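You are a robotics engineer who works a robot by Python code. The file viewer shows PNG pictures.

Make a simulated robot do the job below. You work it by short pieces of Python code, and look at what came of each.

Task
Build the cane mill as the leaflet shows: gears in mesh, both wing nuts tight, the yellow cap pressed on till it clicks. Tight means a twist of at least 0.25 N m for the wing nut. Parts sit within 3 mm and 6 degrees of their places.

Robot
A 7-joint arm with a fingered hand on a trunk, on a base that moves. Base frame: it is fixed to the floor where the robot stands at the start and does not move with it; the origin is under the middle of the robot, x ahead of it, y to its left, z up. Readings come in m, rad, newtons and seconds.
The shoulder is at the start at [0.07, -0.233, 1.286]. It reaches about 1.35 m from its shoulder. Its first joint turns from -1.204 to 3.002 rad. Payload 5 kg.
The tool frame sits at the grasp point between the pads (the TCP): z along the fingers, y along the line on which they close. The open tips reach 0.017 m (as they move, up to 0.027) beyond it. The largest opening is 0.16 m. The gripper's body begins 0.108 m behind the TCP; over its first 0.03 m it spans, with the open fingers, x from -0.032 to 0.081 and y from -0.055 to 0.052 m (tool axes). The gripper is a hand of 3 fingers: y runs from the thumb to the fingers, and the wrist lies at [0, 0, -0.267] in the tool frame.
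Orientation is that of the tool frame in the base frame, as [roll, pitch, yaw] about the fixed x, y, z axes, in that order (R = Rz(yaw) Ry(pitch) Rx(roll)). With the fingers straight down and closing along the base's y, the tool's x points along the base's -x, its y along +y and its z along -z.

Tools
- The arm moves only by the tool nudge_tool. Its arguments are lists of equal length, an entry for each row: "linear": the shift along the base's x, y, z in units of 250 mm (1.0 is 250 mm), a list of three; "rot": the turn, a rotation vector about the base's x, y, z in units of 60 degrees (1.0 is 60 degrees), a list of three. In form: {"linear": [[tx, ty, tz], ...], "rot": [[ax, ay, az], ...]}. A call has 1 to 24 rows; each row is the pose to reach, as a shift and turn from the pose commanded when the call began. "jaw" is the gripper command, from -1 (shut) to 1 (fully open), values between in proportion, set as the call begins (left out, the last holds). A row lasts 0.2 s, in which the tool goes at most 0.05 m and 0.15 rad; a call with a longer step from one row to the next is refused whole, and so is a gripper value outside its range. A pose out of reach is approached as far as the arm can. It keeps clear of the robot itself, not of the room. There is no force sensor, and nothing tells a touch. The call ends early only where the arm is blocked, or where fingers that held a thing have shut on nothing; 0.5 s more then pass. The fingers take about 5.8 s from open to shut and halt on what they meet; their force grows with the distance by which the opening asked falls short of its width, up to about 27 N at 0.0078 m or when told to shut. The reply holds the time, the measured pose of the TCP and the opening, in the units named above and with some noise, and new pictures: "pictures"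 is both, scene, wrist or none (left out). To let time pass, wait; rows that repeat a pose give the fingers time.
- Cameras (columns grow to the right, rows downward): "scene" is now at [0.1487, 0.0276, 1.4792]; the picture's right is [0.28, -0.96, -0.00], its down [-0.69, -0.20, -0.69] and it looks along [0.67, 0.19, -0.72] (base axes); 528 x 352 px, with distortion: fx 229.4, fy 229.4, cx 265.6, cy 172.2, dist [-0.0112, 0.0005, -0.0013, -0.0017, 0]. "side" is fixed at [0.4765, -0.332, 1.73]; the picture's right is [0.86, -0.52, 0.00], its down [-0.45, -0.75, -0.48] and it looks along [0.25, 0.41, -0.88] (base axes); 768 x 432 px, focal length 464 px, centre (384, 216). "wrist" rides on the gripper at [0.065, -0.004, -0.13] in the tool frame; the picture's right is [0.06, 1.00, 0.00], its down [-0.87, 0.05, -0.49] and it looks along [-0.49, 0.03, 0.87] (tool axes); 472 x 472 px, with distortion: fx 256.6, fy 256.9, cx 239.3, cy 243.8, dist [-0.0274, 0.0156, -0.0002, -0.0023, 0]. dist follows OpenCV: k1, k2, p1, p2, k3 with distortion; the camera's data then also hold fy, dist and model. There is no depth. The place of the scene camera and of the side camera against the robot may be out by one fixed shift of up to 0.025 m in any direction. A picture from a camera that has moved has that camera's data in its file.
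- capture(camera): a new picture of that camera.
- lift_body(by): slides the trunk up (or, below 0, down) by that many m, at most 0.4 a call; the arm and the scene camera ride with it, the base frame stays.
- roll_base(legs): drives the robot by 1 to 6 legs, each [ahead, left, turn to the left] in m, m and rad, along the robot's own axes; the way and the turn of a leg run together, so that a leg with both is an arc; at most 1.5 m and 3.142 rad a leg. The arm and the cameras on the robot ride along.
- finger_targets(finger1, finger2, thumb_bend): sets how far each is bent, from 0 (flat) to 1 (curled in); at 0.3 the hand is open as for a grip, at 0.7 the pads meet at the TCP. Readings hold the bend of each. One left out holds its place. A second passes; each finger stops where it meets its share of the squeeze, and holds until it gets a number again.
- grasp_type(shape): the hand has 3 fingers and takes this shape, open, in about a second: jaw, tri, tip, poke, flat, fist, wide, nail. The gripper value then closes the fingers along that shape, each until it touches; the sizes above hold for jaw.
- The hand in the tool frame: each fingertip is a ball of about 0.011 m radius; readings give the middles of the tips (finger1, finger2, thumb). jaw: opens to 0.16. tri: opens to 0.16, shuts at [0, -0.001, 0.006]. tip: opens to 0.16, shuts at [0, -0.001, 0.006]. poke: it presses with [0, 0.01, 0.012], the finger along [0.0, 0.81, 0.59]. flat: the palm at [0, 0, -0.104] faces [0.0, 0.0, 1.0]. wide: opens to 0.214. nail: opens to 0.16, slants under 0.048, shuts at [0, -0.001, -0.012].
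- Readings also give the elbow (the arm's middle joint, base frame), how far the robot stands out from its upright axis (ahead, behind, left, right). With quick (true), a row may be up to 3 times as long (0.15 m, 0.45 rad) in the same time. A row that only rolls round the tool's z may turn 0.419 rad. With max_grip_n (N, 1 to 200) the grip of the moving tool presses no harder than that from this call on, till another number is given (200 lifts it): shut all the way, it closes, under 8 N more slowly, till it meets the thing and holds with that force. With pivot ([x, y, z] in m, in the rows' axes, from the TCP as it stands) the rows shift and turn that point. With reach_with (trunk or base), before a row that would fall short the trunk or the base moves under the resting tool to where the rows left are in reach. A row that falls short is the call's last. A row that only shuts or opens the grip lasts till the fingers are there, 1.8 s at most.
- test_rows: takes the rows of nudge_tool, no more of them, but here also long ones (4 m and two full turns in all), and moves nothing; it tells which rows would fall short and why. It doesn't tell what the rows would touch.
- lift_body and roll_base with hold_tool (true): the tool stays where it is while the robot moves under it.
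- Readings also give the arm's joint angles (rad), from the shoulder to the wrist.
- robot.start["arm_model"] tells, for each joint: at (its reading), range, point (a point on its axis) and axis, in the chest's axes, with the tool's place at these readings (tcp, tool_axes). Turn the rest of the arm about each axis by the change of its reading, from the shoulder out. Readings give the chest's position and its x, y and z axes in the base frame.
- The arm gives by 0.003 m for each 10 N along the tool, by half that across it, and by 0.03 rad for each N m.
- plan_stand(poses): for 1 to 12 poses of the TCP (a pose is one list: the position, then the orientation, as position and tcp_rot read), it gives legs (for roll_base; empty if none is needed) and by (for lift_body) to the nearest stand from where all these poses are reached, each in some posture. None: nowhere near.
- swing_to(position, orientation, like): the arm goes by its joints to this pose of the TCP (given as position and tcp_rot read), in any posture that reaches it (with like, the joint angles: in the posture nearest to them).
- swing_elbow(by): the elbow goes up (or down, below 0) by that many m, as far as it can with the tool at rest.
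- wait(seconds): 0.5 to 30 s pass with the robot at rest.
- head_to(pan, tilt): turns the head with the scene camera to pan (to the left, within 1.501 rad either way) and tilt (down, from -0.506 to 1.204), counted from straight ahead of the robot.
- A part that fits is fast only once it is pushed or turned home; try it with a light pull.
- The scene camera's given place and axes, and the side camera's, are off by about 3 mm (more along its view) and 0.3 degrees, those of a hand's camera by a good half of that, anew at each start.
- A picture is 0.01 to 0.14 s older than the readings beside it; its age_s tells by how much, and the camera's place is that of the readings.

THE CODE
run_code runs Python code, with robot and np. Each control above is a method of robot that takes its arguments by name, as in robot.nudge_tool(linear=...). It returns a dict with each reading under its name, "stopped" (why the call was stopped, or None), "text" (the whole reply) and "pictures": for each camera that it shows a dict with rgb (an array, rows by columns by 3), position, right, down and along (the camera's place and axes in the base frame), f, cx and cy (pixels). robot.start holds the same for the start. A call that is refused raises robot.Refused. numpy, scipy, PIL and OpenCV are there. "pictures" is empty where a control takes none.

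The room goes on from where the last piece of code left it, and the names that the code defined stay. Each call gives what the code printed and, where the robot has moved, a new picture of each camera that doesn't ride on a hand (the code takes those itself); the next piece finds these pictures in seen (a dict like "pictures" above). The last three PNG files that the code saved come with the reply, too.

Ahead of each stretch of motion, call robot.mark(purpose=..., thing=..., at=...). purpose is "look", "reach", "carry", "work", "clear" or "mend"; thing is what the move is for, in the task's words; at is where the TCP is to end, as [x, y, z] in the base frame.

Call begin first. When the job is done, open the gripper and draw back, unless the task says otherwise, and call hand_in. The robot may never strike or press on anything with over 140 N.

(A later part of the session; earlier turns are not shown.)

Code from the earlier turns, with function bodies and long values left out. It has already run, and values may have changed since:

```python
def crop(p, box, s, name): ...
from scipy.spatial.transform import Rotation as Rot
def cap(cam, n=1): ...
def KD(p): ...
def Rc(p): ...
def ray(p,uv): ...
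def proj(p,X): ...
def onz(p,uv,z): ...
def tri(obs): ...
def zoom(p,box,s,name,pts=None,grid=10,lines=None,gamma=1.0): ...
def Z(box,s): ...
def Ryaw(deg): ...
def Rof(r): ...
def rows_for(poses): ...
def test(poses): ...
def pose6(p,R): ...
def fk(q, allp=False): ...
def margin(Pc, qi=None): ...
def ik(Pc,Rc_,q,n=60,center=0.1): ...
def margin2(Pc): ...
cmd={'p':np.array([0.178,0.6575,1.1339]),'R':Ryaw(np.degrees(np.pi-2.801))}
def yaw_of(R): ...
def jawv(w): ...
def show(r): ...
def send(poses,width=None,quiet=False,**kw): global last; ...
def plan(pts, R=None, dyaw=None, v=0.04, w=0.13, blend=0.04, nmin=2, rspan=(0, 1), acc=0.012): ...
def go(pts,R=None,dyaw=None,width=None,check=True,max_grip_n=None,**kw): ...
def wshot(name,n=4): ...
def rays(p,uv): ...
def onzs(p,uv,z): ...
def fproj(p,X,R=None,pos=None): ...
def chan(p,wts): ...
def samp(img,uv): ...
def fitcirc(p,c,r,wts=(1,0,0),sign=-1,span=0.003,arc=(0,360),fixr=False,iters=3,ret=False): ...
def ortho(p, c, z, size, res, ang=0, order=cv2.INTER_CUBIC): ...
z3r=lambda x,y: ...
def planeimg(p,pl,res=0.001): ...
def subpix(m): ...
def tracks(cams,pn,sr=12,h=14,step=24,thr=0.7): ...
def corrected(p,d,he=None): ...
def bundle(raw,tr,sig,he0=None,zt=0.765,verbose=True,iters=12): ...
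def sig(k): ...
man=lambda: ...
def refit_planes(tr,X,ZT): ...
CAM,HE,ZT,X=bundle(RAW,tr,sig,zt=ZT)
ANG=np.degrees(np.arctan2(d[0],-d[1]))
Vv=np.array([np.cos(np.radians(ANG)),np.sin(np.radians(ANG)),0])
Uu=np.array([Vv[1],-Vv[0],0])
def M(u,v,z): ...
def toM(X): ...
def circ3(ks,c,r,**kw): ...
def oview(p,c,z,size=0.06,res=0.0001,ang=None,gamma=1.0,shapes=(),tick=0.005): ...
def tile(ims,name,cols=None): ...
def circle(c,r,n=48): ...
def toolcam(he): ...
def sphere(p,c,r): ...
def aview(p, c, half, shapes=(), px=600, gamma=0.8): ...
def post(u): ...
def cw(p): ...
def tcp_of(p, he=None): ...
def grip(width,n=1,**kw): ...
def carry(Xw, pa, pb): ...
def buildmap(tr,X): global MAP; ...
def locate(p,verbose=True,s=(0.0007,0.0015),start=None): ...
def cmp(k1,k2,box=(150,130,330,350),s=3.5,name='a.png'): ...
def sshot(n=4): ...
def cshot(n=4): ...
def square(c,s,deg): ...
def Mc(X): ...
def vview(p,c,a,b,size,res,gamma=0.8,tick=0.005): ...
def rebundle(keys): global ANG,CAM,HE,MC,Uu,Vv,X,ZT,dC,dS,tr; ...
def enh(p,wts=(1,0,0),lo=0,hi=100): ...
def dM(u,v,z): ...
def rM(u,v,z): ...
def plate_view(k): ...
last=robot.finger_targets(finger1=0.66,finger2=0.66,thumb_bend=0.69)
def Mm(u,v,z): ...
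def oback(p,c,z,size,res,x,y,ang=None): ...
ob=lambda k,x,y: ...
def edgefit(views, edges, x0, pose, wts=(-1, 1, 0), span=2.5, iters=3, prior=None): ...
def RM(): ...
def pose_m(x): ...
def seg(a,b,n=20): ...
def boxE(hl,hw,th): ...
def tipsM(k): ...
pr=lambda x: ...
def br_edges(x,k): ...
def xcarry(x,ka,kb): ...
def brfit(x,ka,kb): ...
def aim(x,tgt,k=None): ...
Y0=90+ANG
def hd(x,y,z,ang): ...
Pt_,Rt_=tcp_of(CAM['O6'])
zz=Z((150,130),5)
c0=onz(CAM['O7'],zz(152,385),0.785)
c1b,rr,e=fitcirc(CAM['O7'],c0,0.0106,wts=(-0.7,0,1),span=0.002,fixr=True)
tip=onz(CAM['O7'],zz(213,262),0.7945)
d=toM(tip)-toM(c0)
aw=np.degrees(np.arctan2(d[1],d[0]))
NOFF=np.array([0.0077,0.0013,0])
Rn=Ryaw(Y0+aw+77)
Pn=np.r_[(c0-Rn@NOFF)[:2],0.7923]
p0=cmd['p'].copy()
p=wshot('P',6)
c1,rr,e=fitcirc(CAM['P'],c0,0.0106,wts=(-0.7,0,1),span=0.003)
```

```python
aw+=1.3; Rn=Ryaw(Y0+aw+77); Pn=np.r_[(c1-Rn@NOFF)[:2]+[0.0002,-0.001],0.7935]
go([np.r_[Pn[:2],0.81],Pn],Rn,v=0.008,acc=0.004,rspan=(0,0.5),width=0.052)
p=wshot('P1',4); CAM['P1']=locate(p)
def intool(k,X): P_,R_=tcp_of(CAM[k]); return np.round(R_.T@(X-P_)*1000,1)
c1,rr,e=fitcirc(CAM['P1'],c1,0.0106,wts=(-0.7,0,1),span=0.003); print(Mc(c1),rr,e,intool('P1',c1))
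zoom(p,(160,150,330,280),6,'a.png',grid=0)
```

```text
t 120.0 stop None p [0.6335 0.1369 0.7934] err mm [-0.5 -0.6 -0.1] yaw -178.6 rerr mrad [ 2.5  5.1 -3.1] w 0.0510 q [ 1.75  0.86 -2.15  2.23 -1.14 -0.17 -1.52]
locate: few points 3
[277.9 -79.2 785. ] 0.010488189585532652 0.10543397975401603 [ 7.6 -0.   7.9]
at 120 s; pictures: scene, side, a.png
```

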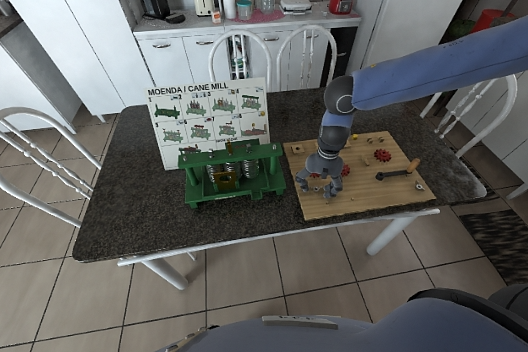

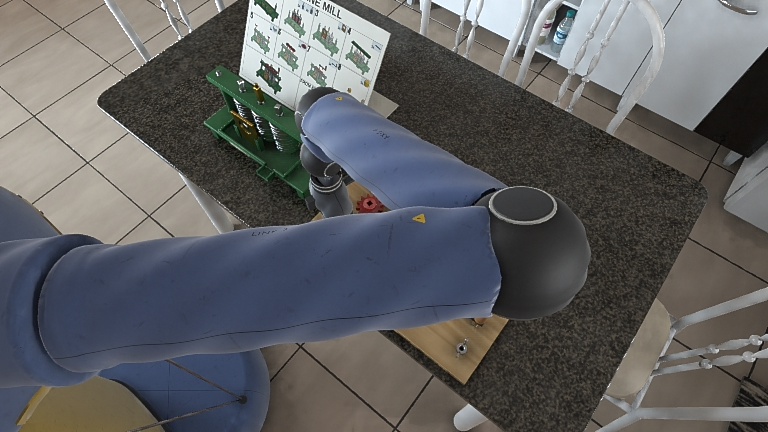

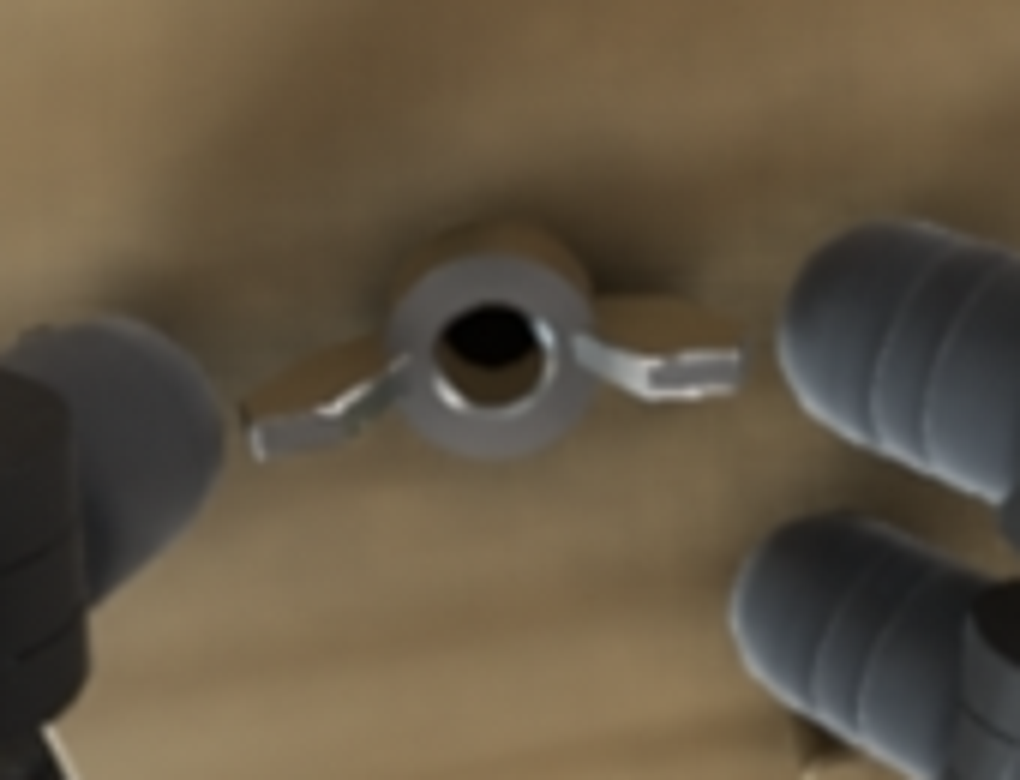

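```python
r=grip(0.0405); print(r['fingertips'])
p=wshot('P2',4); CAM['P2']=locate(p)
c2,rr,e=fitcirc(CAM['P2'],c1,0.0106,wts=(-0.7,0,1),span=0.003); print(Mc(c2),rr,e,intool('P2',c2))
cmp('P1','P2',box=(180,160,310,260),s=5)
if np.linalg.norm(c2-c1)<0.003 and e<0.3:
    robot.mark(purpose='carry', thing='first wing nut', at=Mm(-138,0,965).tolist())
    go([cmd['p']+dM(0,0,16)],v=0.006,acc=0.003)
    p=wshot('P3',4); CAM['P3']=locate(p); cmp('P2','P3',box=(180,160,310,260),s=5,name='b.png')
```

```text
t 121.1 stop None p [0.6336 0.137  0.7937] err mm [-0.4 -0.5  0.2] yaw -178.6 rerr mrad [ 2.5  4.1 -3.1] w 0.0398 q [ 1.75  0.86 -2.15  2.23 -1.14 -0.17 -1.52]
[[0.0145, 0.0336, 0.0073], [-0.015, 0.0231, 0.0038], [0.0005, -0.0296, 0.0033]]
locate n 6 med 0.24 d [ 0.3 -0.2  0.3 -0.3  0.6  0.2] | tcpM [275.7 -86.1 793.6] tcp-cmd [ 0.3 -0.4  0.1] rot [ 6.7  2.8 -2.4]
[281.1 -80.6 785. ] 0.010664010447255672 0.14994292309781881 [7.  3.3 8.5]
at 121 s; pictures: scene, side, a.png
```

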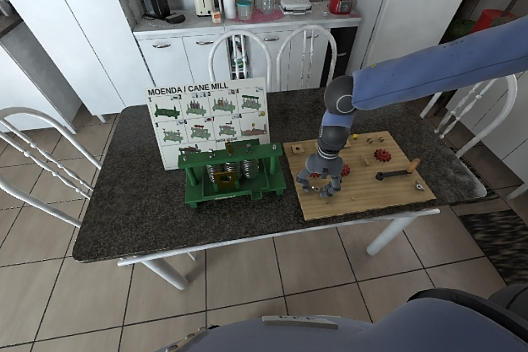

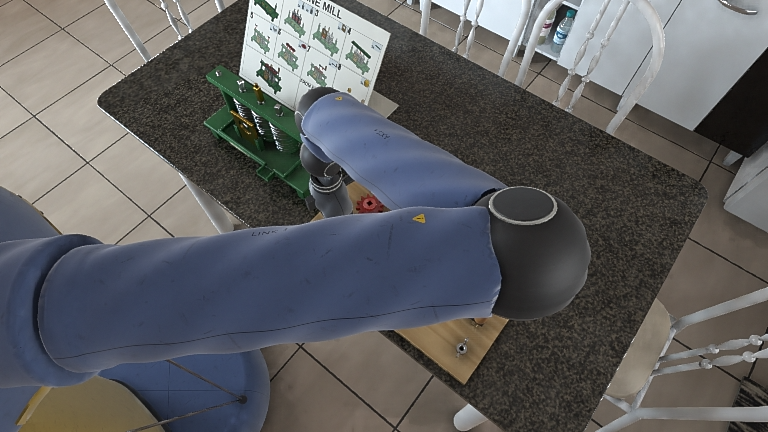

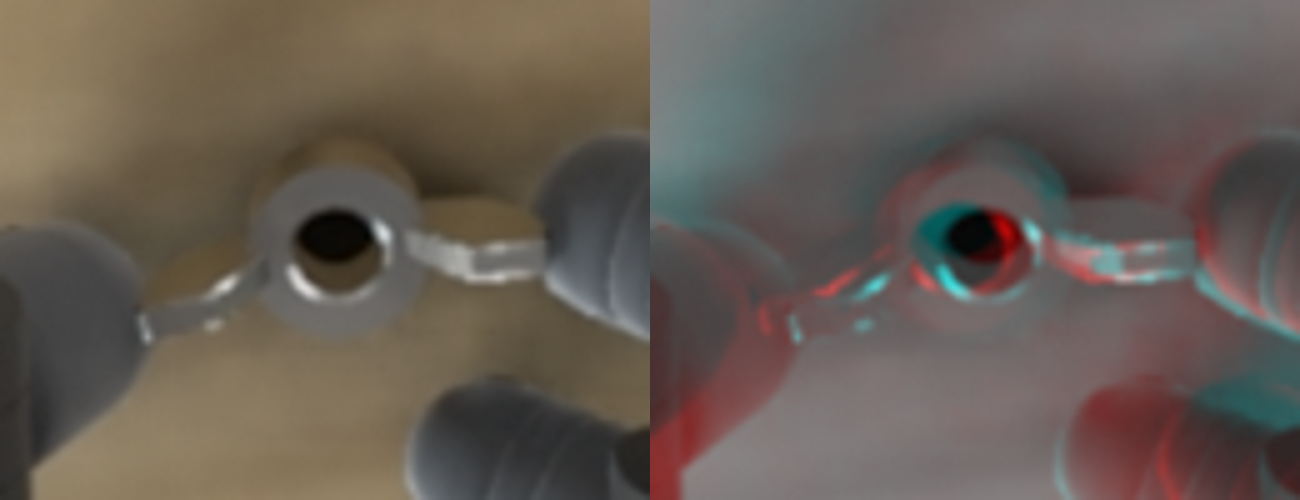

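```python
robot.mark(purpose='carry', thing='first wing nut', at=Mm(-138,0,970).tolist())
go([cmd['p']+dM(0,0,20)],v=0.008,acc=0.004)
p=wshot('P3',6); CAM['P3']=locate(p); cmp('P2','P3',box=(180,160,310,260),s=5,name='b.png')
for y in (270,280,290): 
    print(y,test(plan([Mm(278,-85,1030),Mm(-138,-40,1040),Mm(-138,0,985)],Ryaw(y),v=0.048))['text'])
```

```text
t 122.3 stop None p [0.6335 0.1373 0.8139] err mm [-0.5 -0.2  0.4] yaw -178.6 rerr mrad [ 2.5  4.1 -3.1] w 0.0405 q [ 1.78  0.86 -2.13  2.25 -1.17 -0.14 -1.51]
locate n 8 med 0.34 d [ 0.4 -0.1  0.8 -0.   0.1  0.3] | tcpM [274.7 -86.1 813.5] tcp-cmd [-0.1  0.6 -0. ] rot [ 4.9  3.7 -2. ]
270 every row is in reach
fingertips at the last pose, as now bent (base frame): [[0.599, 0.569, 0.978], [0.596, 0.539, 0.979], [0.533, 0.554, 0.98]]
280 every row is in reach
fingertips at the last pose, as now bent (base frame): [[0.596, 0.575, 0.978], [0.598, 0.544, 0.979], [0.534, 0.548, 0.98]]
290 every row is in reach
fingertips at the last pose, as now bent (base frame): [[0.592, 0.579, 0.978], [0.599, 0.55, 0.979], [0.535, 0.543, 0.98]]
at 122 s; pictures: scene, side, b.png
```

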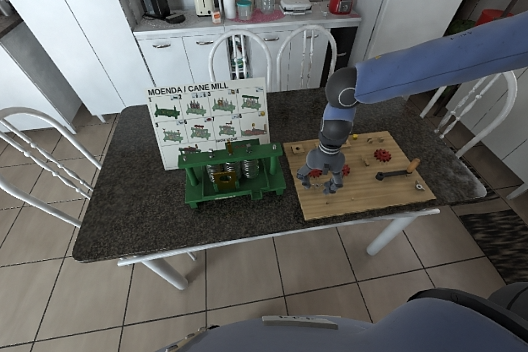

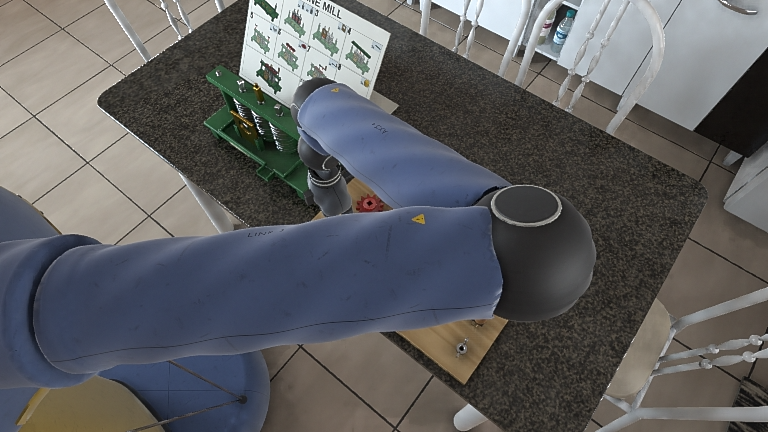

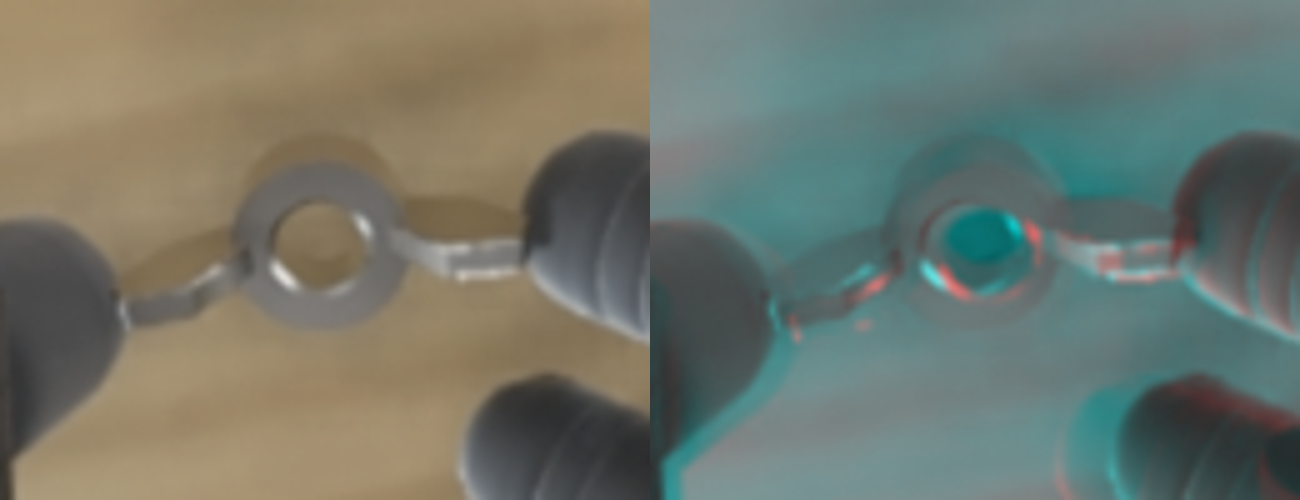

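```python
c3,rr,e=fitcirc(CAM['P3'],carry(c2,CAM['P2'],CAM['P3']),0.0106,wts=(-0.7,0,1),span=0.003); nt=intool('P3',c3)/1000; print(nt,rr,e)
Rs=Ryaw(280); SL=Mm(-138,0,950.5); Ps=np.r_[(SL-Rs@nt)[:2],0.980]
go([Mm(270,-88,1000),Mm(0,-80,1030),np.r_[Ps[:2],1.02],Ps],Rs,v=0.035,acc=0.006,rspan=(0.15,0.9))
p=wshot('Q',8); CAM['Q']=locate(p); print(last['fingertips'])
cmp('P3','Q',box=(180,160,310,260),s=5,name='b.png')
zoom(p,(0,0,472,472),2,'a.png',grid=0)
```

```text
[0.0075 0.0012 0.0085] 0.010393659614660522 0.14419606895982146
t 127.4 stop None p [0.5653 0.5471 0.9813] err mm [-1.2  0.5  1.3] yaw -80.2 rerr mrad [ 1.4  3.9 -3.3] w 0.0408 q [ 2.    0.1  -1.96  1.89 -1.11  0.3  -2.76]
locate n 112 med 0.13 d [ 0.6  0.6  0.5 -0.4  0.3 -0.4] | tcpM [-131.9   -3.2  981.2] tcp-cmd [-0.9  0.7  1.2] rot [ 3.4  6.1 -4.5]
[[0.0148, 0.0328, 0.0062], [-0.0144, 0.0308, 0.0062], [0.0005, -0.0325, 0.0046]]
at 127 s; pictures: scene, side, b.png, a.png
```

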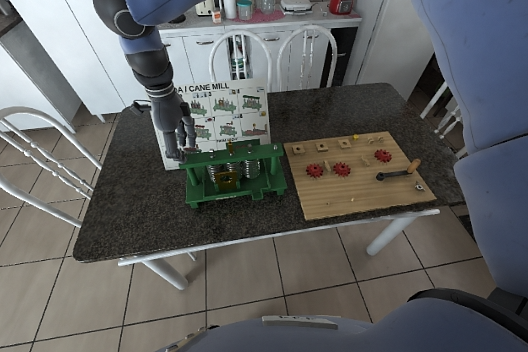

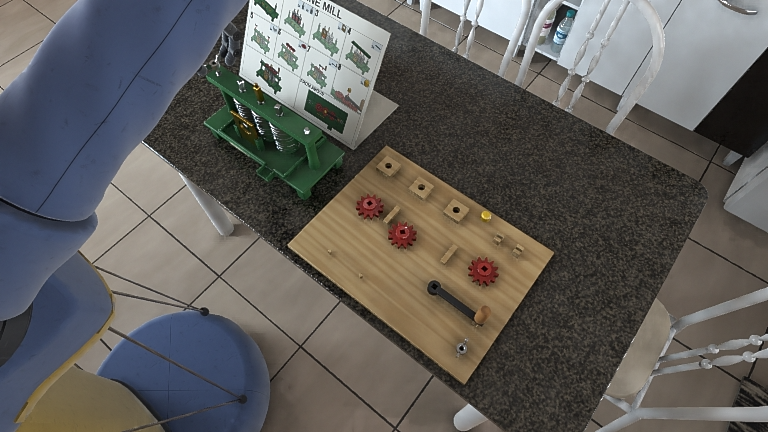

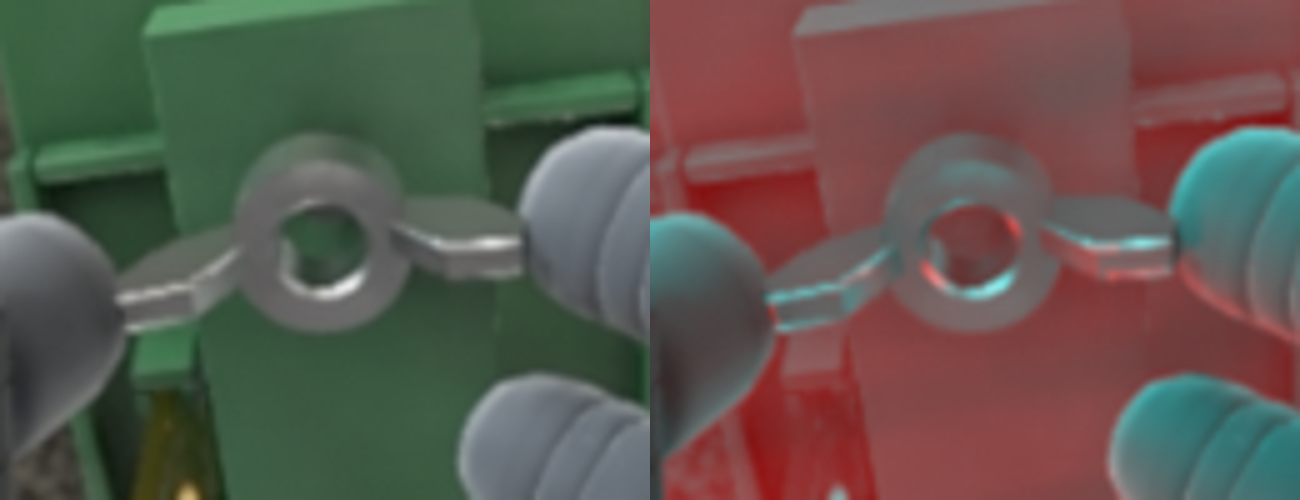

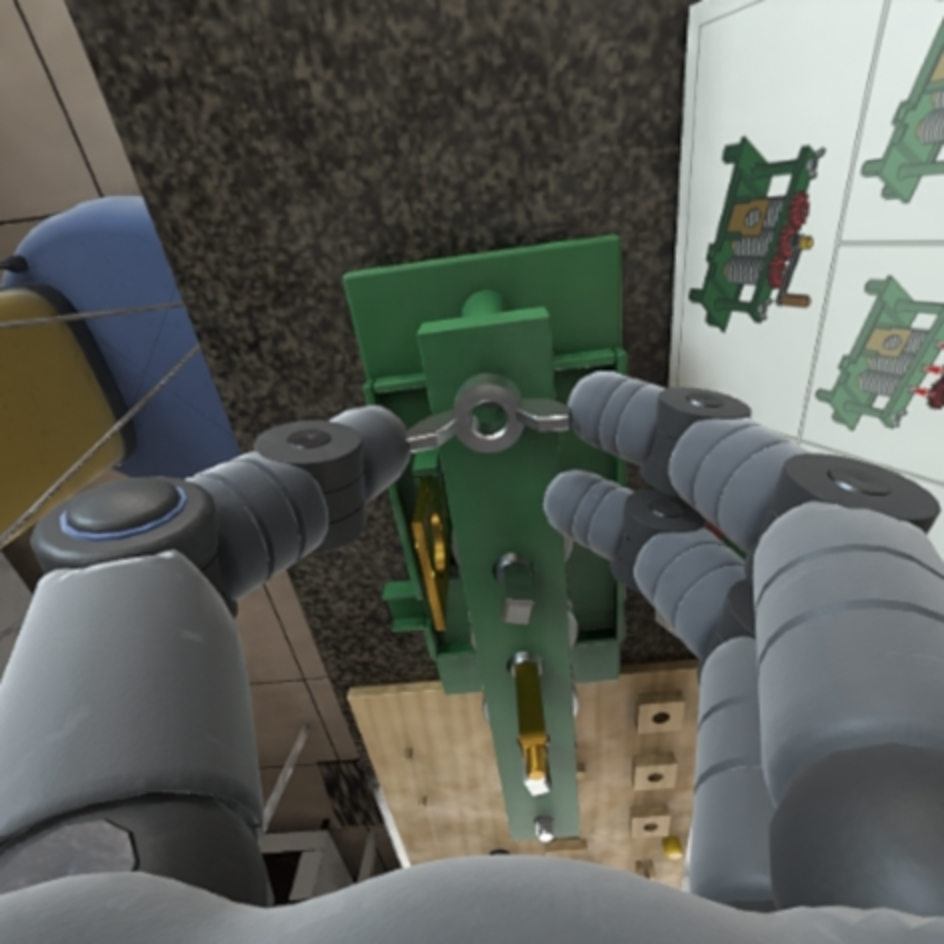

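```python
def arc(c,r,a0,a1,n=16): a=np.radians(np.linspace(a0,a1,n)); return np.array(c)+r*np.c_[np.cos(a),np.sin(a),0*a]
def nut_edges(x,k):
    ro,ri,hb,hw,rw,tw=x[6:12]
    E=[arc([0,0,0],ro,205,335,20),arc([0,0,0],ro,30,150,14),arc([0,0,0],ri,20,160,14),arc([0,0,-hb],ro,45,135,12)]
    for s_ in(-1,1):
        for t_ in(-tw,tw): E.append(seg([s_*15.5,t_,hw],[s_*21.5,t_,hw],8))
    return E
def nutfit(k,x,free=False,wts=(-0.3,0,1)):
    d0=np.array(x[6:],float)
    y,e,n=edgefit([k],nut_edges,x,pose_m,wts=wts,span=2,iters=4,prior=lambda y:np.r_[(y[6:]-d0)*(0.3 if free else 30),(y[2]-x[2])*(30 if free else 1.5),(y[3:5]-x[3:5])*(30 if free else 0.02)]); return y,e
xn,e=nutfit('P1',np.r_[Mc(c1),0,0,aw,10.5,5.5,10.5,11.3,22.3,2],free=True); print(np.round(xn,2),e)
x0=xn.copy(); P_,R_=tcp_of(CAM['Q']); x0[:3]=Mc(P_+R_@nt); x0[3:6]=[0,0,280-Y0-77]
xq,e=nutfit('Q',x0,wts=(0.3,0,0.7)); print(np.round(x0[:6],2),np.round(xq[:6],2),e)
def ov(k,x,edges,box,s): 
    R,t=pose_m(x); return zoom(CAM[k],box,s,'t.jpg',grid=0,lines=[fproj(CAM[k],E@R.T+t) for E in edges(x,k)],gamma=0.8)
tile([ov('P1',xn,nut_edges,(195,175,295,240),9),ov('Q',xq,nut_edges,(195,175,295,240),9)],'a.png',1)
def br_edgesL(x,k):
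    hw,hl=x[6:8]; return [seg([-hl,-hw+2,0],[-hl,hw-2,0],16),seg([-hl+3,hw,0],[150,hw,0],60),seg([-hl+3,-hw,0],[150,-hw,0],60)]
tile([oview(CAM['Q'],Mm(-138,0,0),0.939,0.06,0.00012,gamma=0.7),oview(CAM['Q'],Mm(-58,0,0),0.9667,0.03,0.00006,shapes=[square(Mm(-58,0,966.7),0.009,-15)])],'b.png')
```

```text
[277.8  -79.17 785.     0.     0.    -6.56  10.5    5.54  10.75  10.65  22.3    2.15] 0.14318690629171027
[-139.     -0.6   972.7     0.      0.     91.99] [-139.18   -0.63  972.89   -0.68   -0.77   92.1 ] 0.14561598150897792
at 127 s; pictures: a.png, b.png
```

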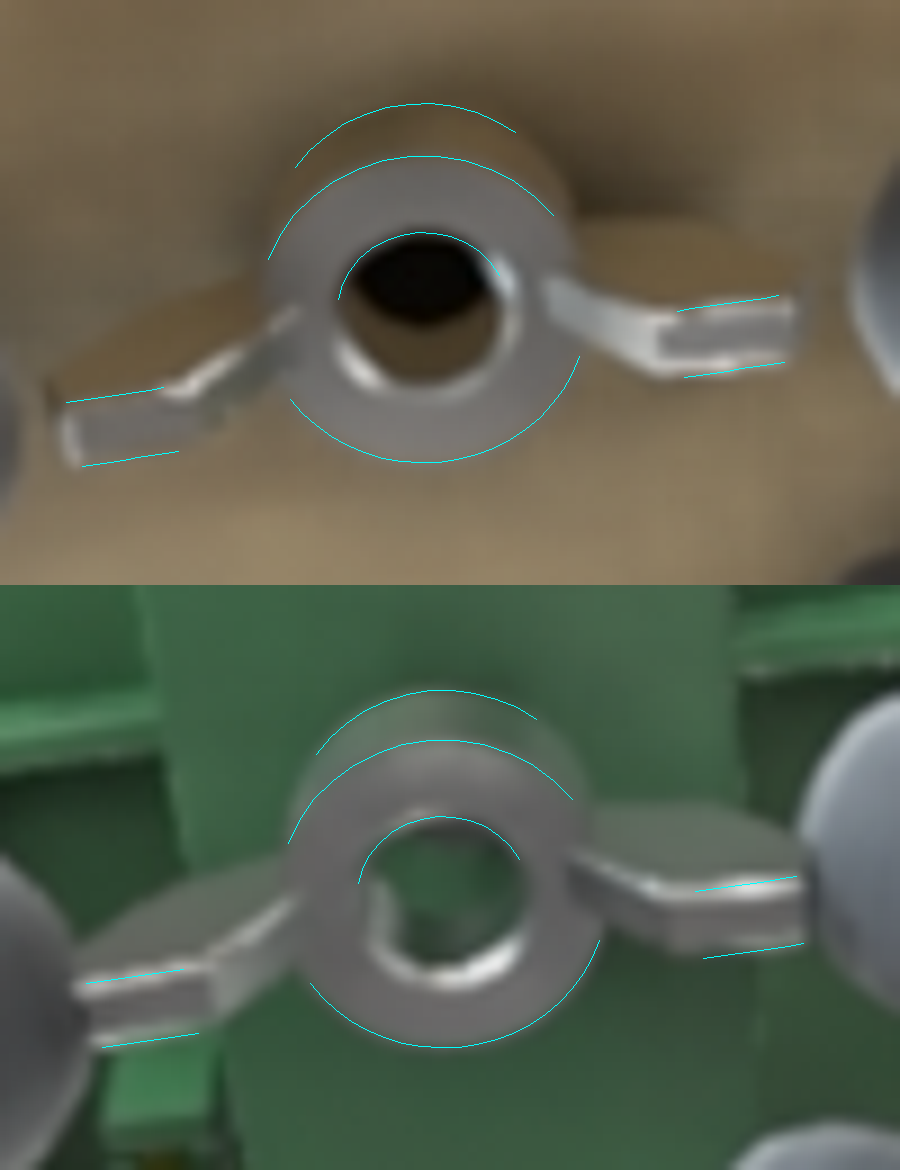

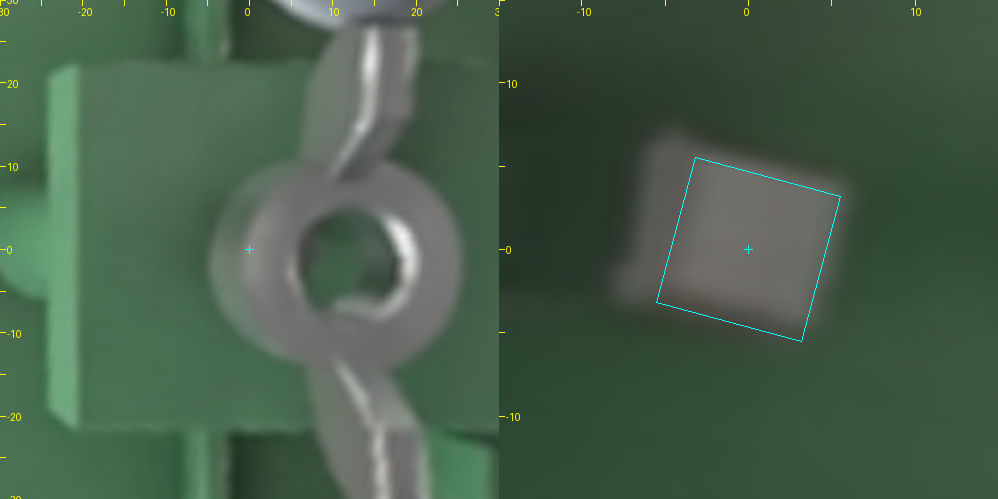

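```python
go([cmd['p']+dM(1.3,0.9,-4),cmd['p']+dM(1.3,0.9,-10.5)],v=0.004,acc=0.002)
def nutshot(k,kp,xp,n=5,wts=(0.3,0,0.7),img=True):
    p=wshot(k,n); CAM[k]=locate(p); x0=xcarry(xp,kp,k); x,e=nutfit(k,x0,wts=wts); print('nut pred',np.round(x0[:6],1),'fit',np.round(x[:6],1),'e %.2f'%e); return x
xq2=nutshot('Q2','Q',xq)
tile([oview(CAM['Q2'],SL,0.9505,0.04,0.00007,gamma=0.7,shapes=s_,tick=0.0025) for s_ in ([],[circle(SL,0.005)])],'a.png')
```

```text
t 128.6 stop None p [0.5682 0.5457 0.9701] err mm [ 0.3 -0.   0.6] yaw -80.2 rerr mrad [ 1.4  3.9 -3.3] w 0.0408 q [ 1.99  0.1  -1.97  1.89 -1.1   0.29 -2.76]
locate n 108 med 0.13 d [ 0.1 -0.3 -0.   0.7  1.6 -0.3] | tcpM [-129.9   -2.3  970.4] tcp-cmd [-0.7  0.1  0.9] rot [ 4.1  4.9 -4.5]
nut pred [-137.2    0.3  962.1   -0.7   -0.8   92.1] fit [-137.3    0.2  962.4   -1.1   -1.    92. ] e 0.16
at 129 s; pictures: scene, side, a.png
```

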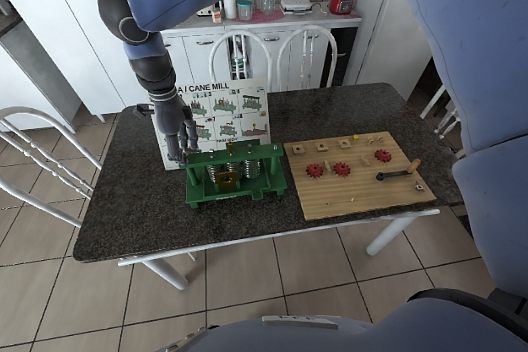

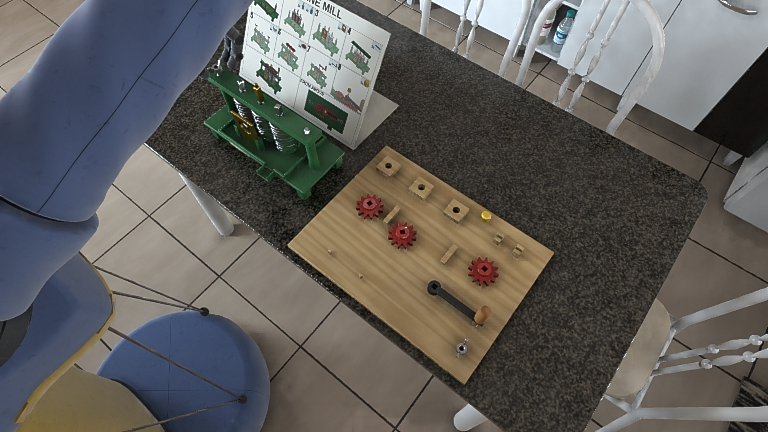

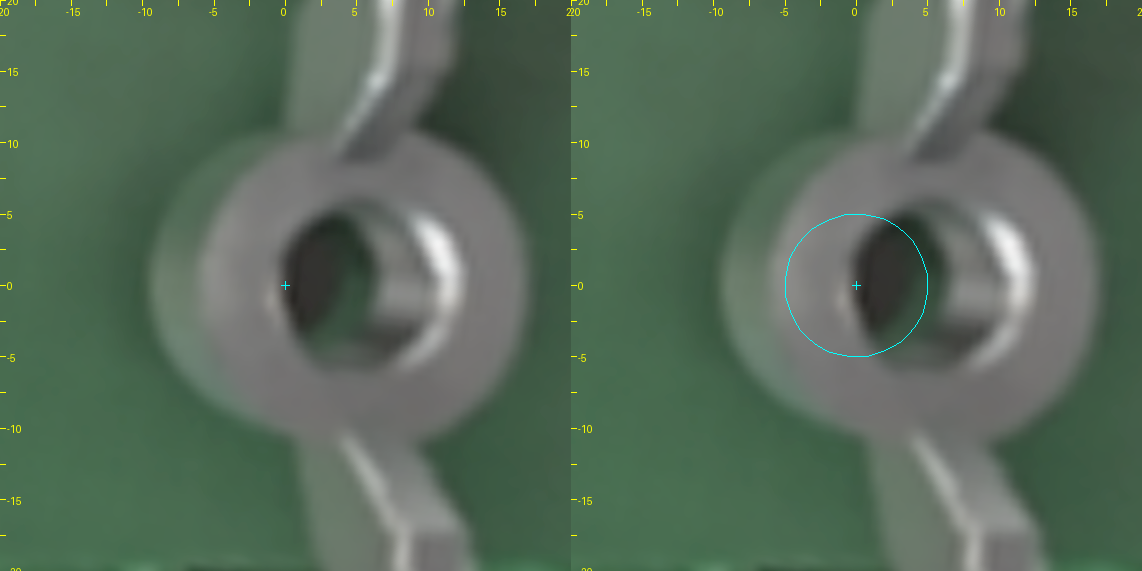

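```python
p0=cmd['p'].copy(); send([(p0+dM(-0.7,0.2,z),cmd['R']) for z in (-0.7,-2,-3.5,-5,-6)])
xq3=nutshot('Q3','Q2',xq2)
tile([oview(CAM['Q3'],SL,0.9505,0.06,0.0001,gamma=0.7,shapes=s_,tick=0.0025) for s_ in ([],[circle(SL,0.005)])],'a.png')
```

```text
t 130.1 stop None p [0.5672 0.5472 0.9648] err mm [-0.6  0.7  1.3] yaw -80.2 rerr mrad [ 1.4  3.9 -3.3] w 0.0414 q [ 1.98  0.09 -1.98  1.89 -1.1   0.28 -2.77]
locate n 107 med 0.13 d [ 0.5  0.8 -0.3  1.2  0.6 -0.2] | tcpM [-130.3   -1.5  964.9] tcp-cmd [-0.1  0.1  1.4] rot [ 4.2  6.  -4.1]
nut pred [-137.8    1.   956.9   -1.1   -1.    92. ] fit [-137.7    0.5  956.9   -0.7    1.4   91.5] e 0.15
at 130 s; pictures: scene, side, a.png
```

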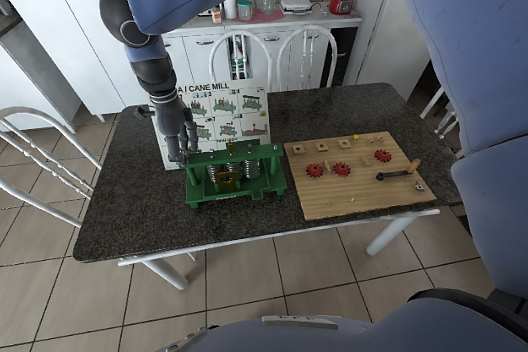

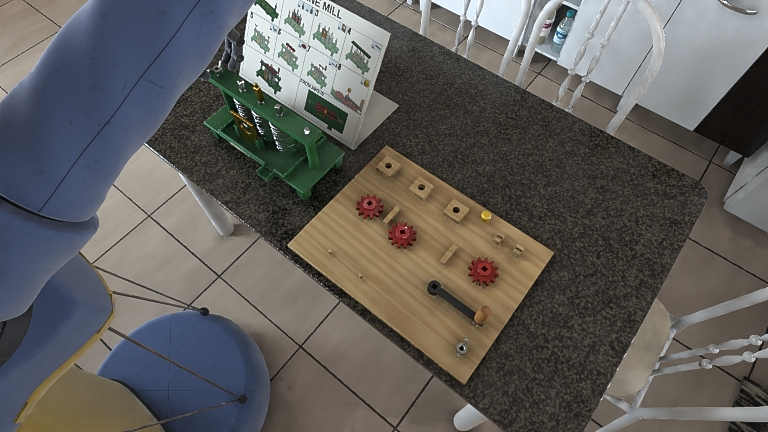

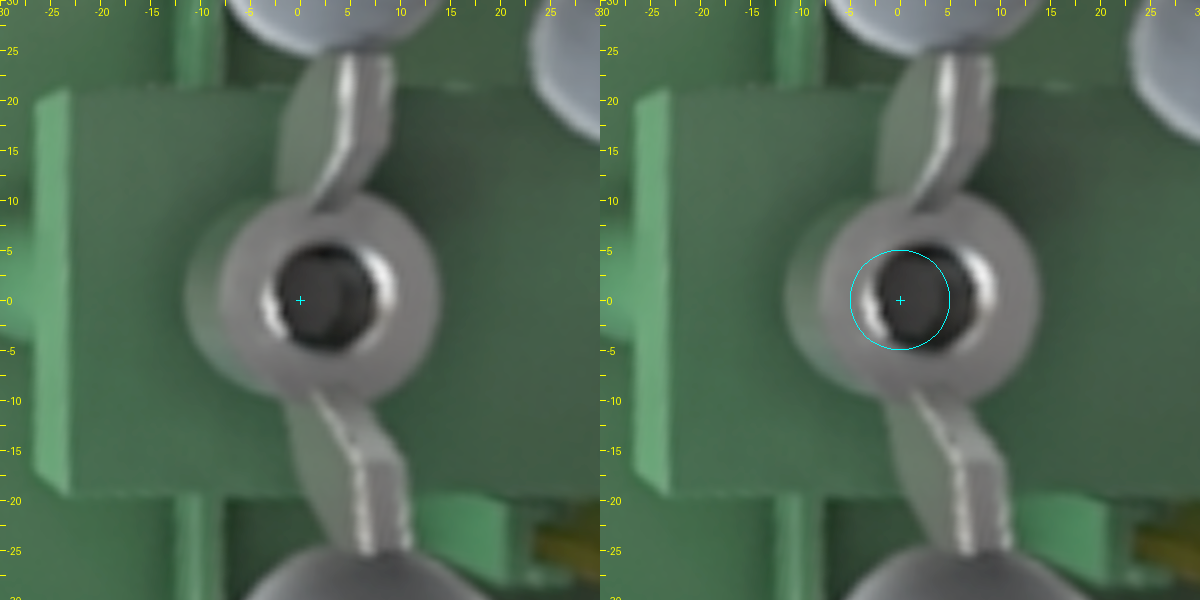

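```python
def turn(deg,dz=0,step=8.3,shift=(0,0),**kw):
    pv=cmd['p']+cmd['R']@nt; p0=cmd['p'].copy(); Ra=cmd['R'].copy(); n=int(np.ceil(abs(deg)/step)); rows=[]
    for i in range(1,n+1):
        D=Rot.from_euler('z',deg*i/n,degrees=True).as_matrix(); rows.append((pv+D@(p0-pv)+dM(shift[0],shift[1],dz)*i/n,D@Ra))
    nch=int(np.ceil(n/24)); per=int(np.ceil(n/nch))
    for i in range(0,n,per):
        r=send(rows[i:i+per],**kw)
        if r['stopped']: raise RuntimeError('stopped')
    return r
def lag(k,x): return ((x[5]-(yaw_of(tcp_of(CAM[k])[1])-Y0-77))+180)%360-180
robot.mark(purpose='work', thing='first wing nut', at=Mm(-138,0,958).tolist())
turn(-90,-2)
xq4=nutshot('Q4','Q3',xq3); print('lag',lag('Q4',xq4),last['fingertips'])
cmp('Q3','Q4',box=(180,160,310,260),s=5,name='b.png')
```

```text
t 132.8 stop None p [0.5588 0.5535 0.9621] err mm [-1.3 -0.4  0.6] yaw -169.9 rerr mrad [2.4 1.4 2.5] w 0.0418 q [ 1.91  0.1  -1.88  1.88 -1.21  0.23 -1.21]
locate n 87 med 0.09 d [ 0.3 -0.5  0.8 -0.1  0.4 -1. ] | tcpM [-140.2   -6.5  962.3] tcp-cmd [-0.5  0.   0.8] rot [ 4.5 -1.8  0.5]
nut pred [-138.2    0.8  954.3   -0.8    1.3    1.8] fit [-138.    -1.2  954.3  -10.5   -9.3    3.4] e 0.31
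lag 1.3876130447295054 [[0.0153, 0.0327, 0.0057], [-0.0146, 0.0298, 0.0057], [0.0003, -0.0322, 0.005]]
at 133 s; pictures: scene, side, b.png
```

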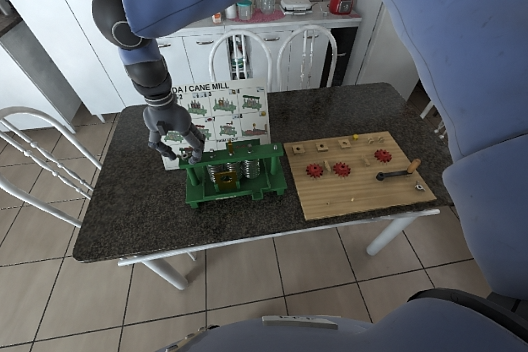

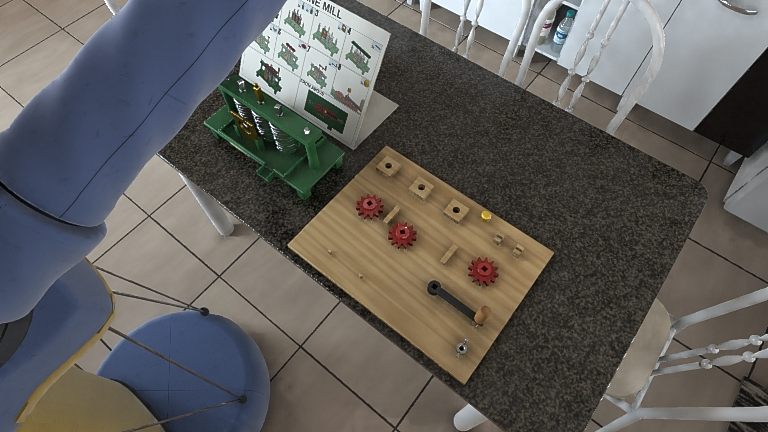

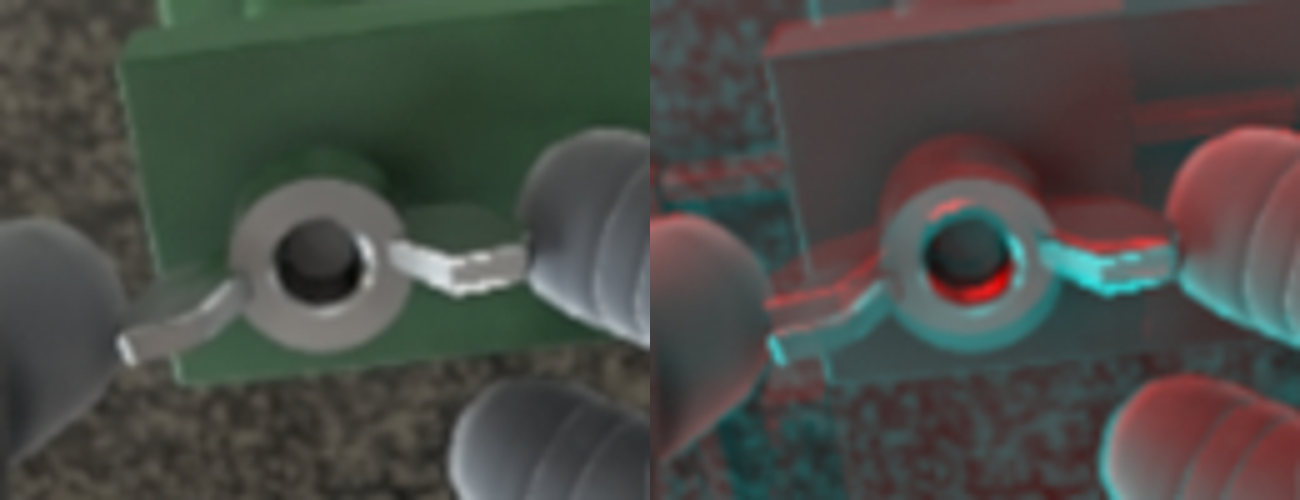

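```python
def nutz(k,S,z0,show_=True):
    # height of the hub's top, from its rim, taking the nut as centred on the stud
    p=CAM[k]; c_,r_,e=fitcirc(p,np.r_[S[:2],z0],0.0105,wts=(0.5,0,0.5),span=0.003,iters=4)
    o=p['position']; d=c_-o; t=((S[:2]-o[:2])@d[:2])/(d[:2]@d[:2]); Xn=o+t*d; X2=o+d*0.0105/r_
    print('hub top z %.1f (by size %.1f at %s) lateral miss %.2f e %.2f'%(Xn[2]*1000,X2[2]*1000,Mc(X2)[:2],np.linalg.norm(Xn[:2]-S[:2])*1000,e),'in tool',intool(k,Xn)); return Xn
SLs=Mm(-137.8,0.4,950.5)
h3=nutz('Q3',SLs,0.957); h4=nutz('Q4',SLs,0.957)
def nview(k,h,dz=0.0107): return oview(CAM[k],h,h[2]+dz,(0.06,0.04),0.00009,ang=yaw_of(tcp_of(CAM[k])[1])-90-77,gamma=0.7,shapes=[circle(h,0.0105)],tick=0.0025)
tile([nview('Q3',h3),nview('Q4',h4),oview(CAM['Q4'],SLs,0.939,(0.06,0.06),0.00012,gamma=0.7,tick=0.0025),oview(CAM['Q4'],SLs,0.9505,(0.03,0.03),0.00006,gamma=0.7,tick=0.0025,shapes=[circle(SLs,0.004)])],'a.png',2)
```

```text
hub top z 957.4 (by size 957.6 at [-137.9    0.4]) lateral miss 0.03 e 0.06 in tool [7.6 0.5 7.6]
hub top z 958.5 (by size 958.2 at [-137.8    0.3]) lateral miss 0.03 e 0.05 in tool [7.2 1.1 3.8]
at 133 s; pictures: a.png
```

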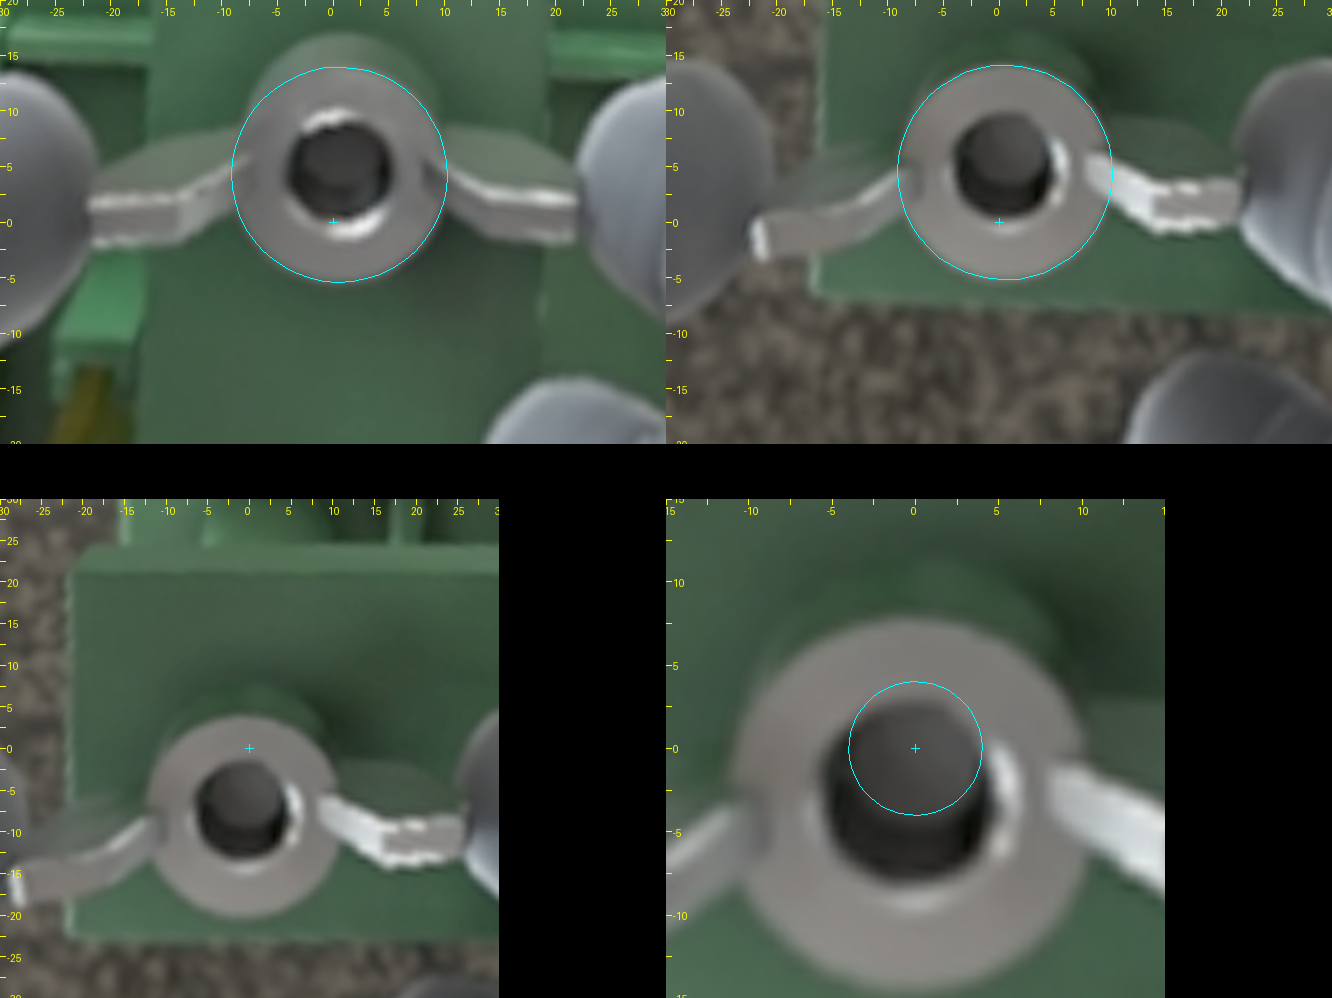

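```python
send([(cmd['p']+dM(0,0,2),cmd['R'])],quiet=True)
turn(-115,0,width=0.038)
def scr(k,S,z0):
    p=wshot(k,4); CAM[k]=locate(p); print(last['fingertips']); return nutz(k,S,z0)
h5=scr('Q5',SLs,0.957)
tile([nview('Q4',h4),nview('Q5',h5)],'a.png',2)
```

```text
t 136.8 stop None p [0.5706 0.5608 0.9638] err mm [-0.2 -0.2  0.3] yaw 75.1 rerr mrad [-0.7  5.   2.6] w 0.0370 q [ 1.9   0.1  -1.87  1.84 -1.23  0.24  0.76]
locate n 136 med 0.07 d [-0.  -1.   0.2  0.   1.5  0.2] | tcpM [-142.3    6.5  964.7] tcp-cmd [ 0.2 -0.4  1.2] rot [1.2 4.  0.7]
[[0.0143, 0.0287, 0.0058], [-0.0151, 0.0297, 0.0069], [-0.0001, -0.0301, 0.0047]]
hub top z 956.5 (by size 958.1 at [-137.3   -0.1]) lateral miss 0.19 e 0.05 in tool [7.3 2.5 8.2]
at 137 s; pictures: scene, side, a.png
```

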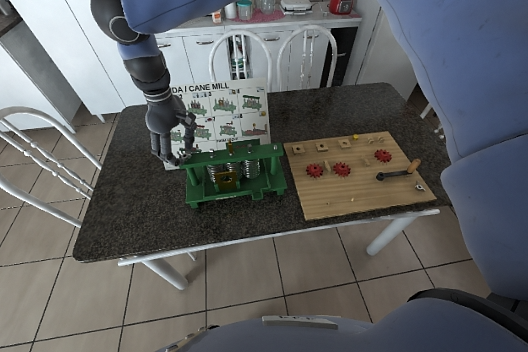

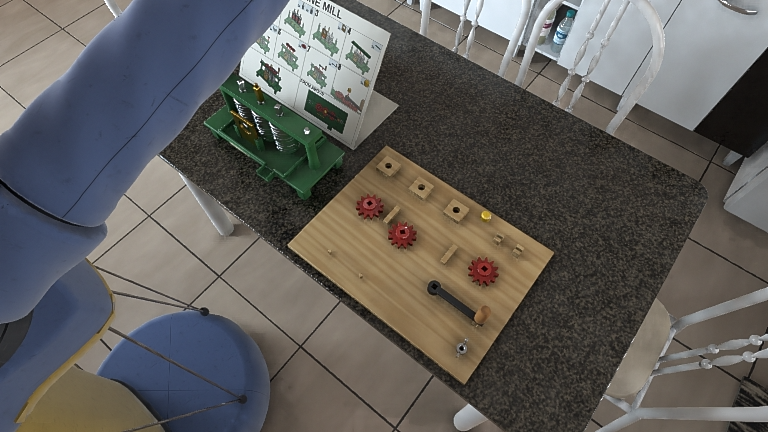

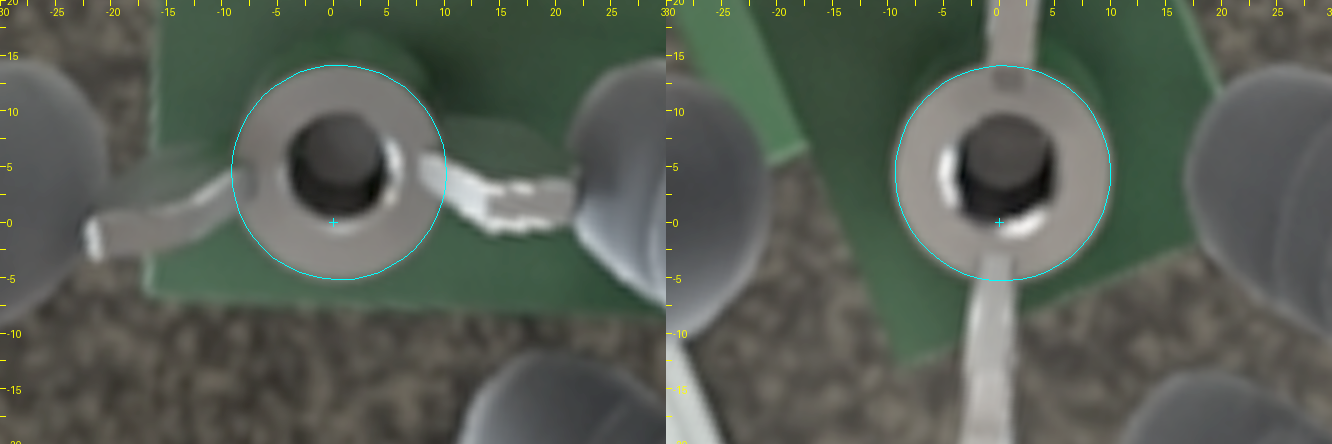

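```python
last=robot.finger_targets(finger1=0.645,finger2=0.58,thumb_bend=0.645); show(last); print(last['fingertips'])
nt=np.array([0.0079,0.0013,0.0])
def recentre(S,bias=(0,0)):
    d=S-(cmd['p']+cmd['R']@nt); return (d@Uu*1000+bias[0],d@Vv*1000+bias[1])
print(recentre(SLs))
turn(-66,0,shift=recentre(SLs))
h6=scr('Q6',SLs,0.957)
zoom(CAM['Q6'],(170,140,330,280),6,'a.png',grid=0,gamma=0.8)
```

```text
t 137.6 stop None p [0.5706 0.5608 0.9637] err mm [-0.2 -0.2  0.2] yaw 75.1 rerr mrad [1.9 3.2 2.6] w 0.0340 q [ 1.9   0.1  -1.87  1.84 -1.23  0.24  0.76]
[[0.0151, 0.0218, 0.006], [-0.0154, 0.0368, 0.007], [0.0003, -0.0239, 0.0049]]
(np.float64(-0.6647768928431638), np.float64(-0.38394114944157554))
t 139.6 stop None p [0.5745 0.5534 0.9637] err mm [-0.4 -0.7  0.2] yaw 9.0 rerr mrad [-1.1  2.9 -0.5] w 0.0339 q [ 1.9   0.11 -1.88  1.85 -1.22  0.24  1.91]
locate n 195 med 0.10 d [-0.8  0.9  0.1 -0.6  0.8 -0.7] | tcpM [-134.8    7.   963.8] tcp-cmd [-0.7 -0.4  0.3] rot [-0.8  3.6 -1.4]
[[0.0151, 0.0218, 0.006], [-0.0154, 0.0368, 0.007], [0.0003, -0.0239, 0.0049]]
hub top z 956.4 (by size 957.8 at [-138.1   -0.1]) lateral miss 0.24 e 0.05 in tool [7.1 1.8 7.5]
at 140 s; pictures: scene, side, a.png
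```

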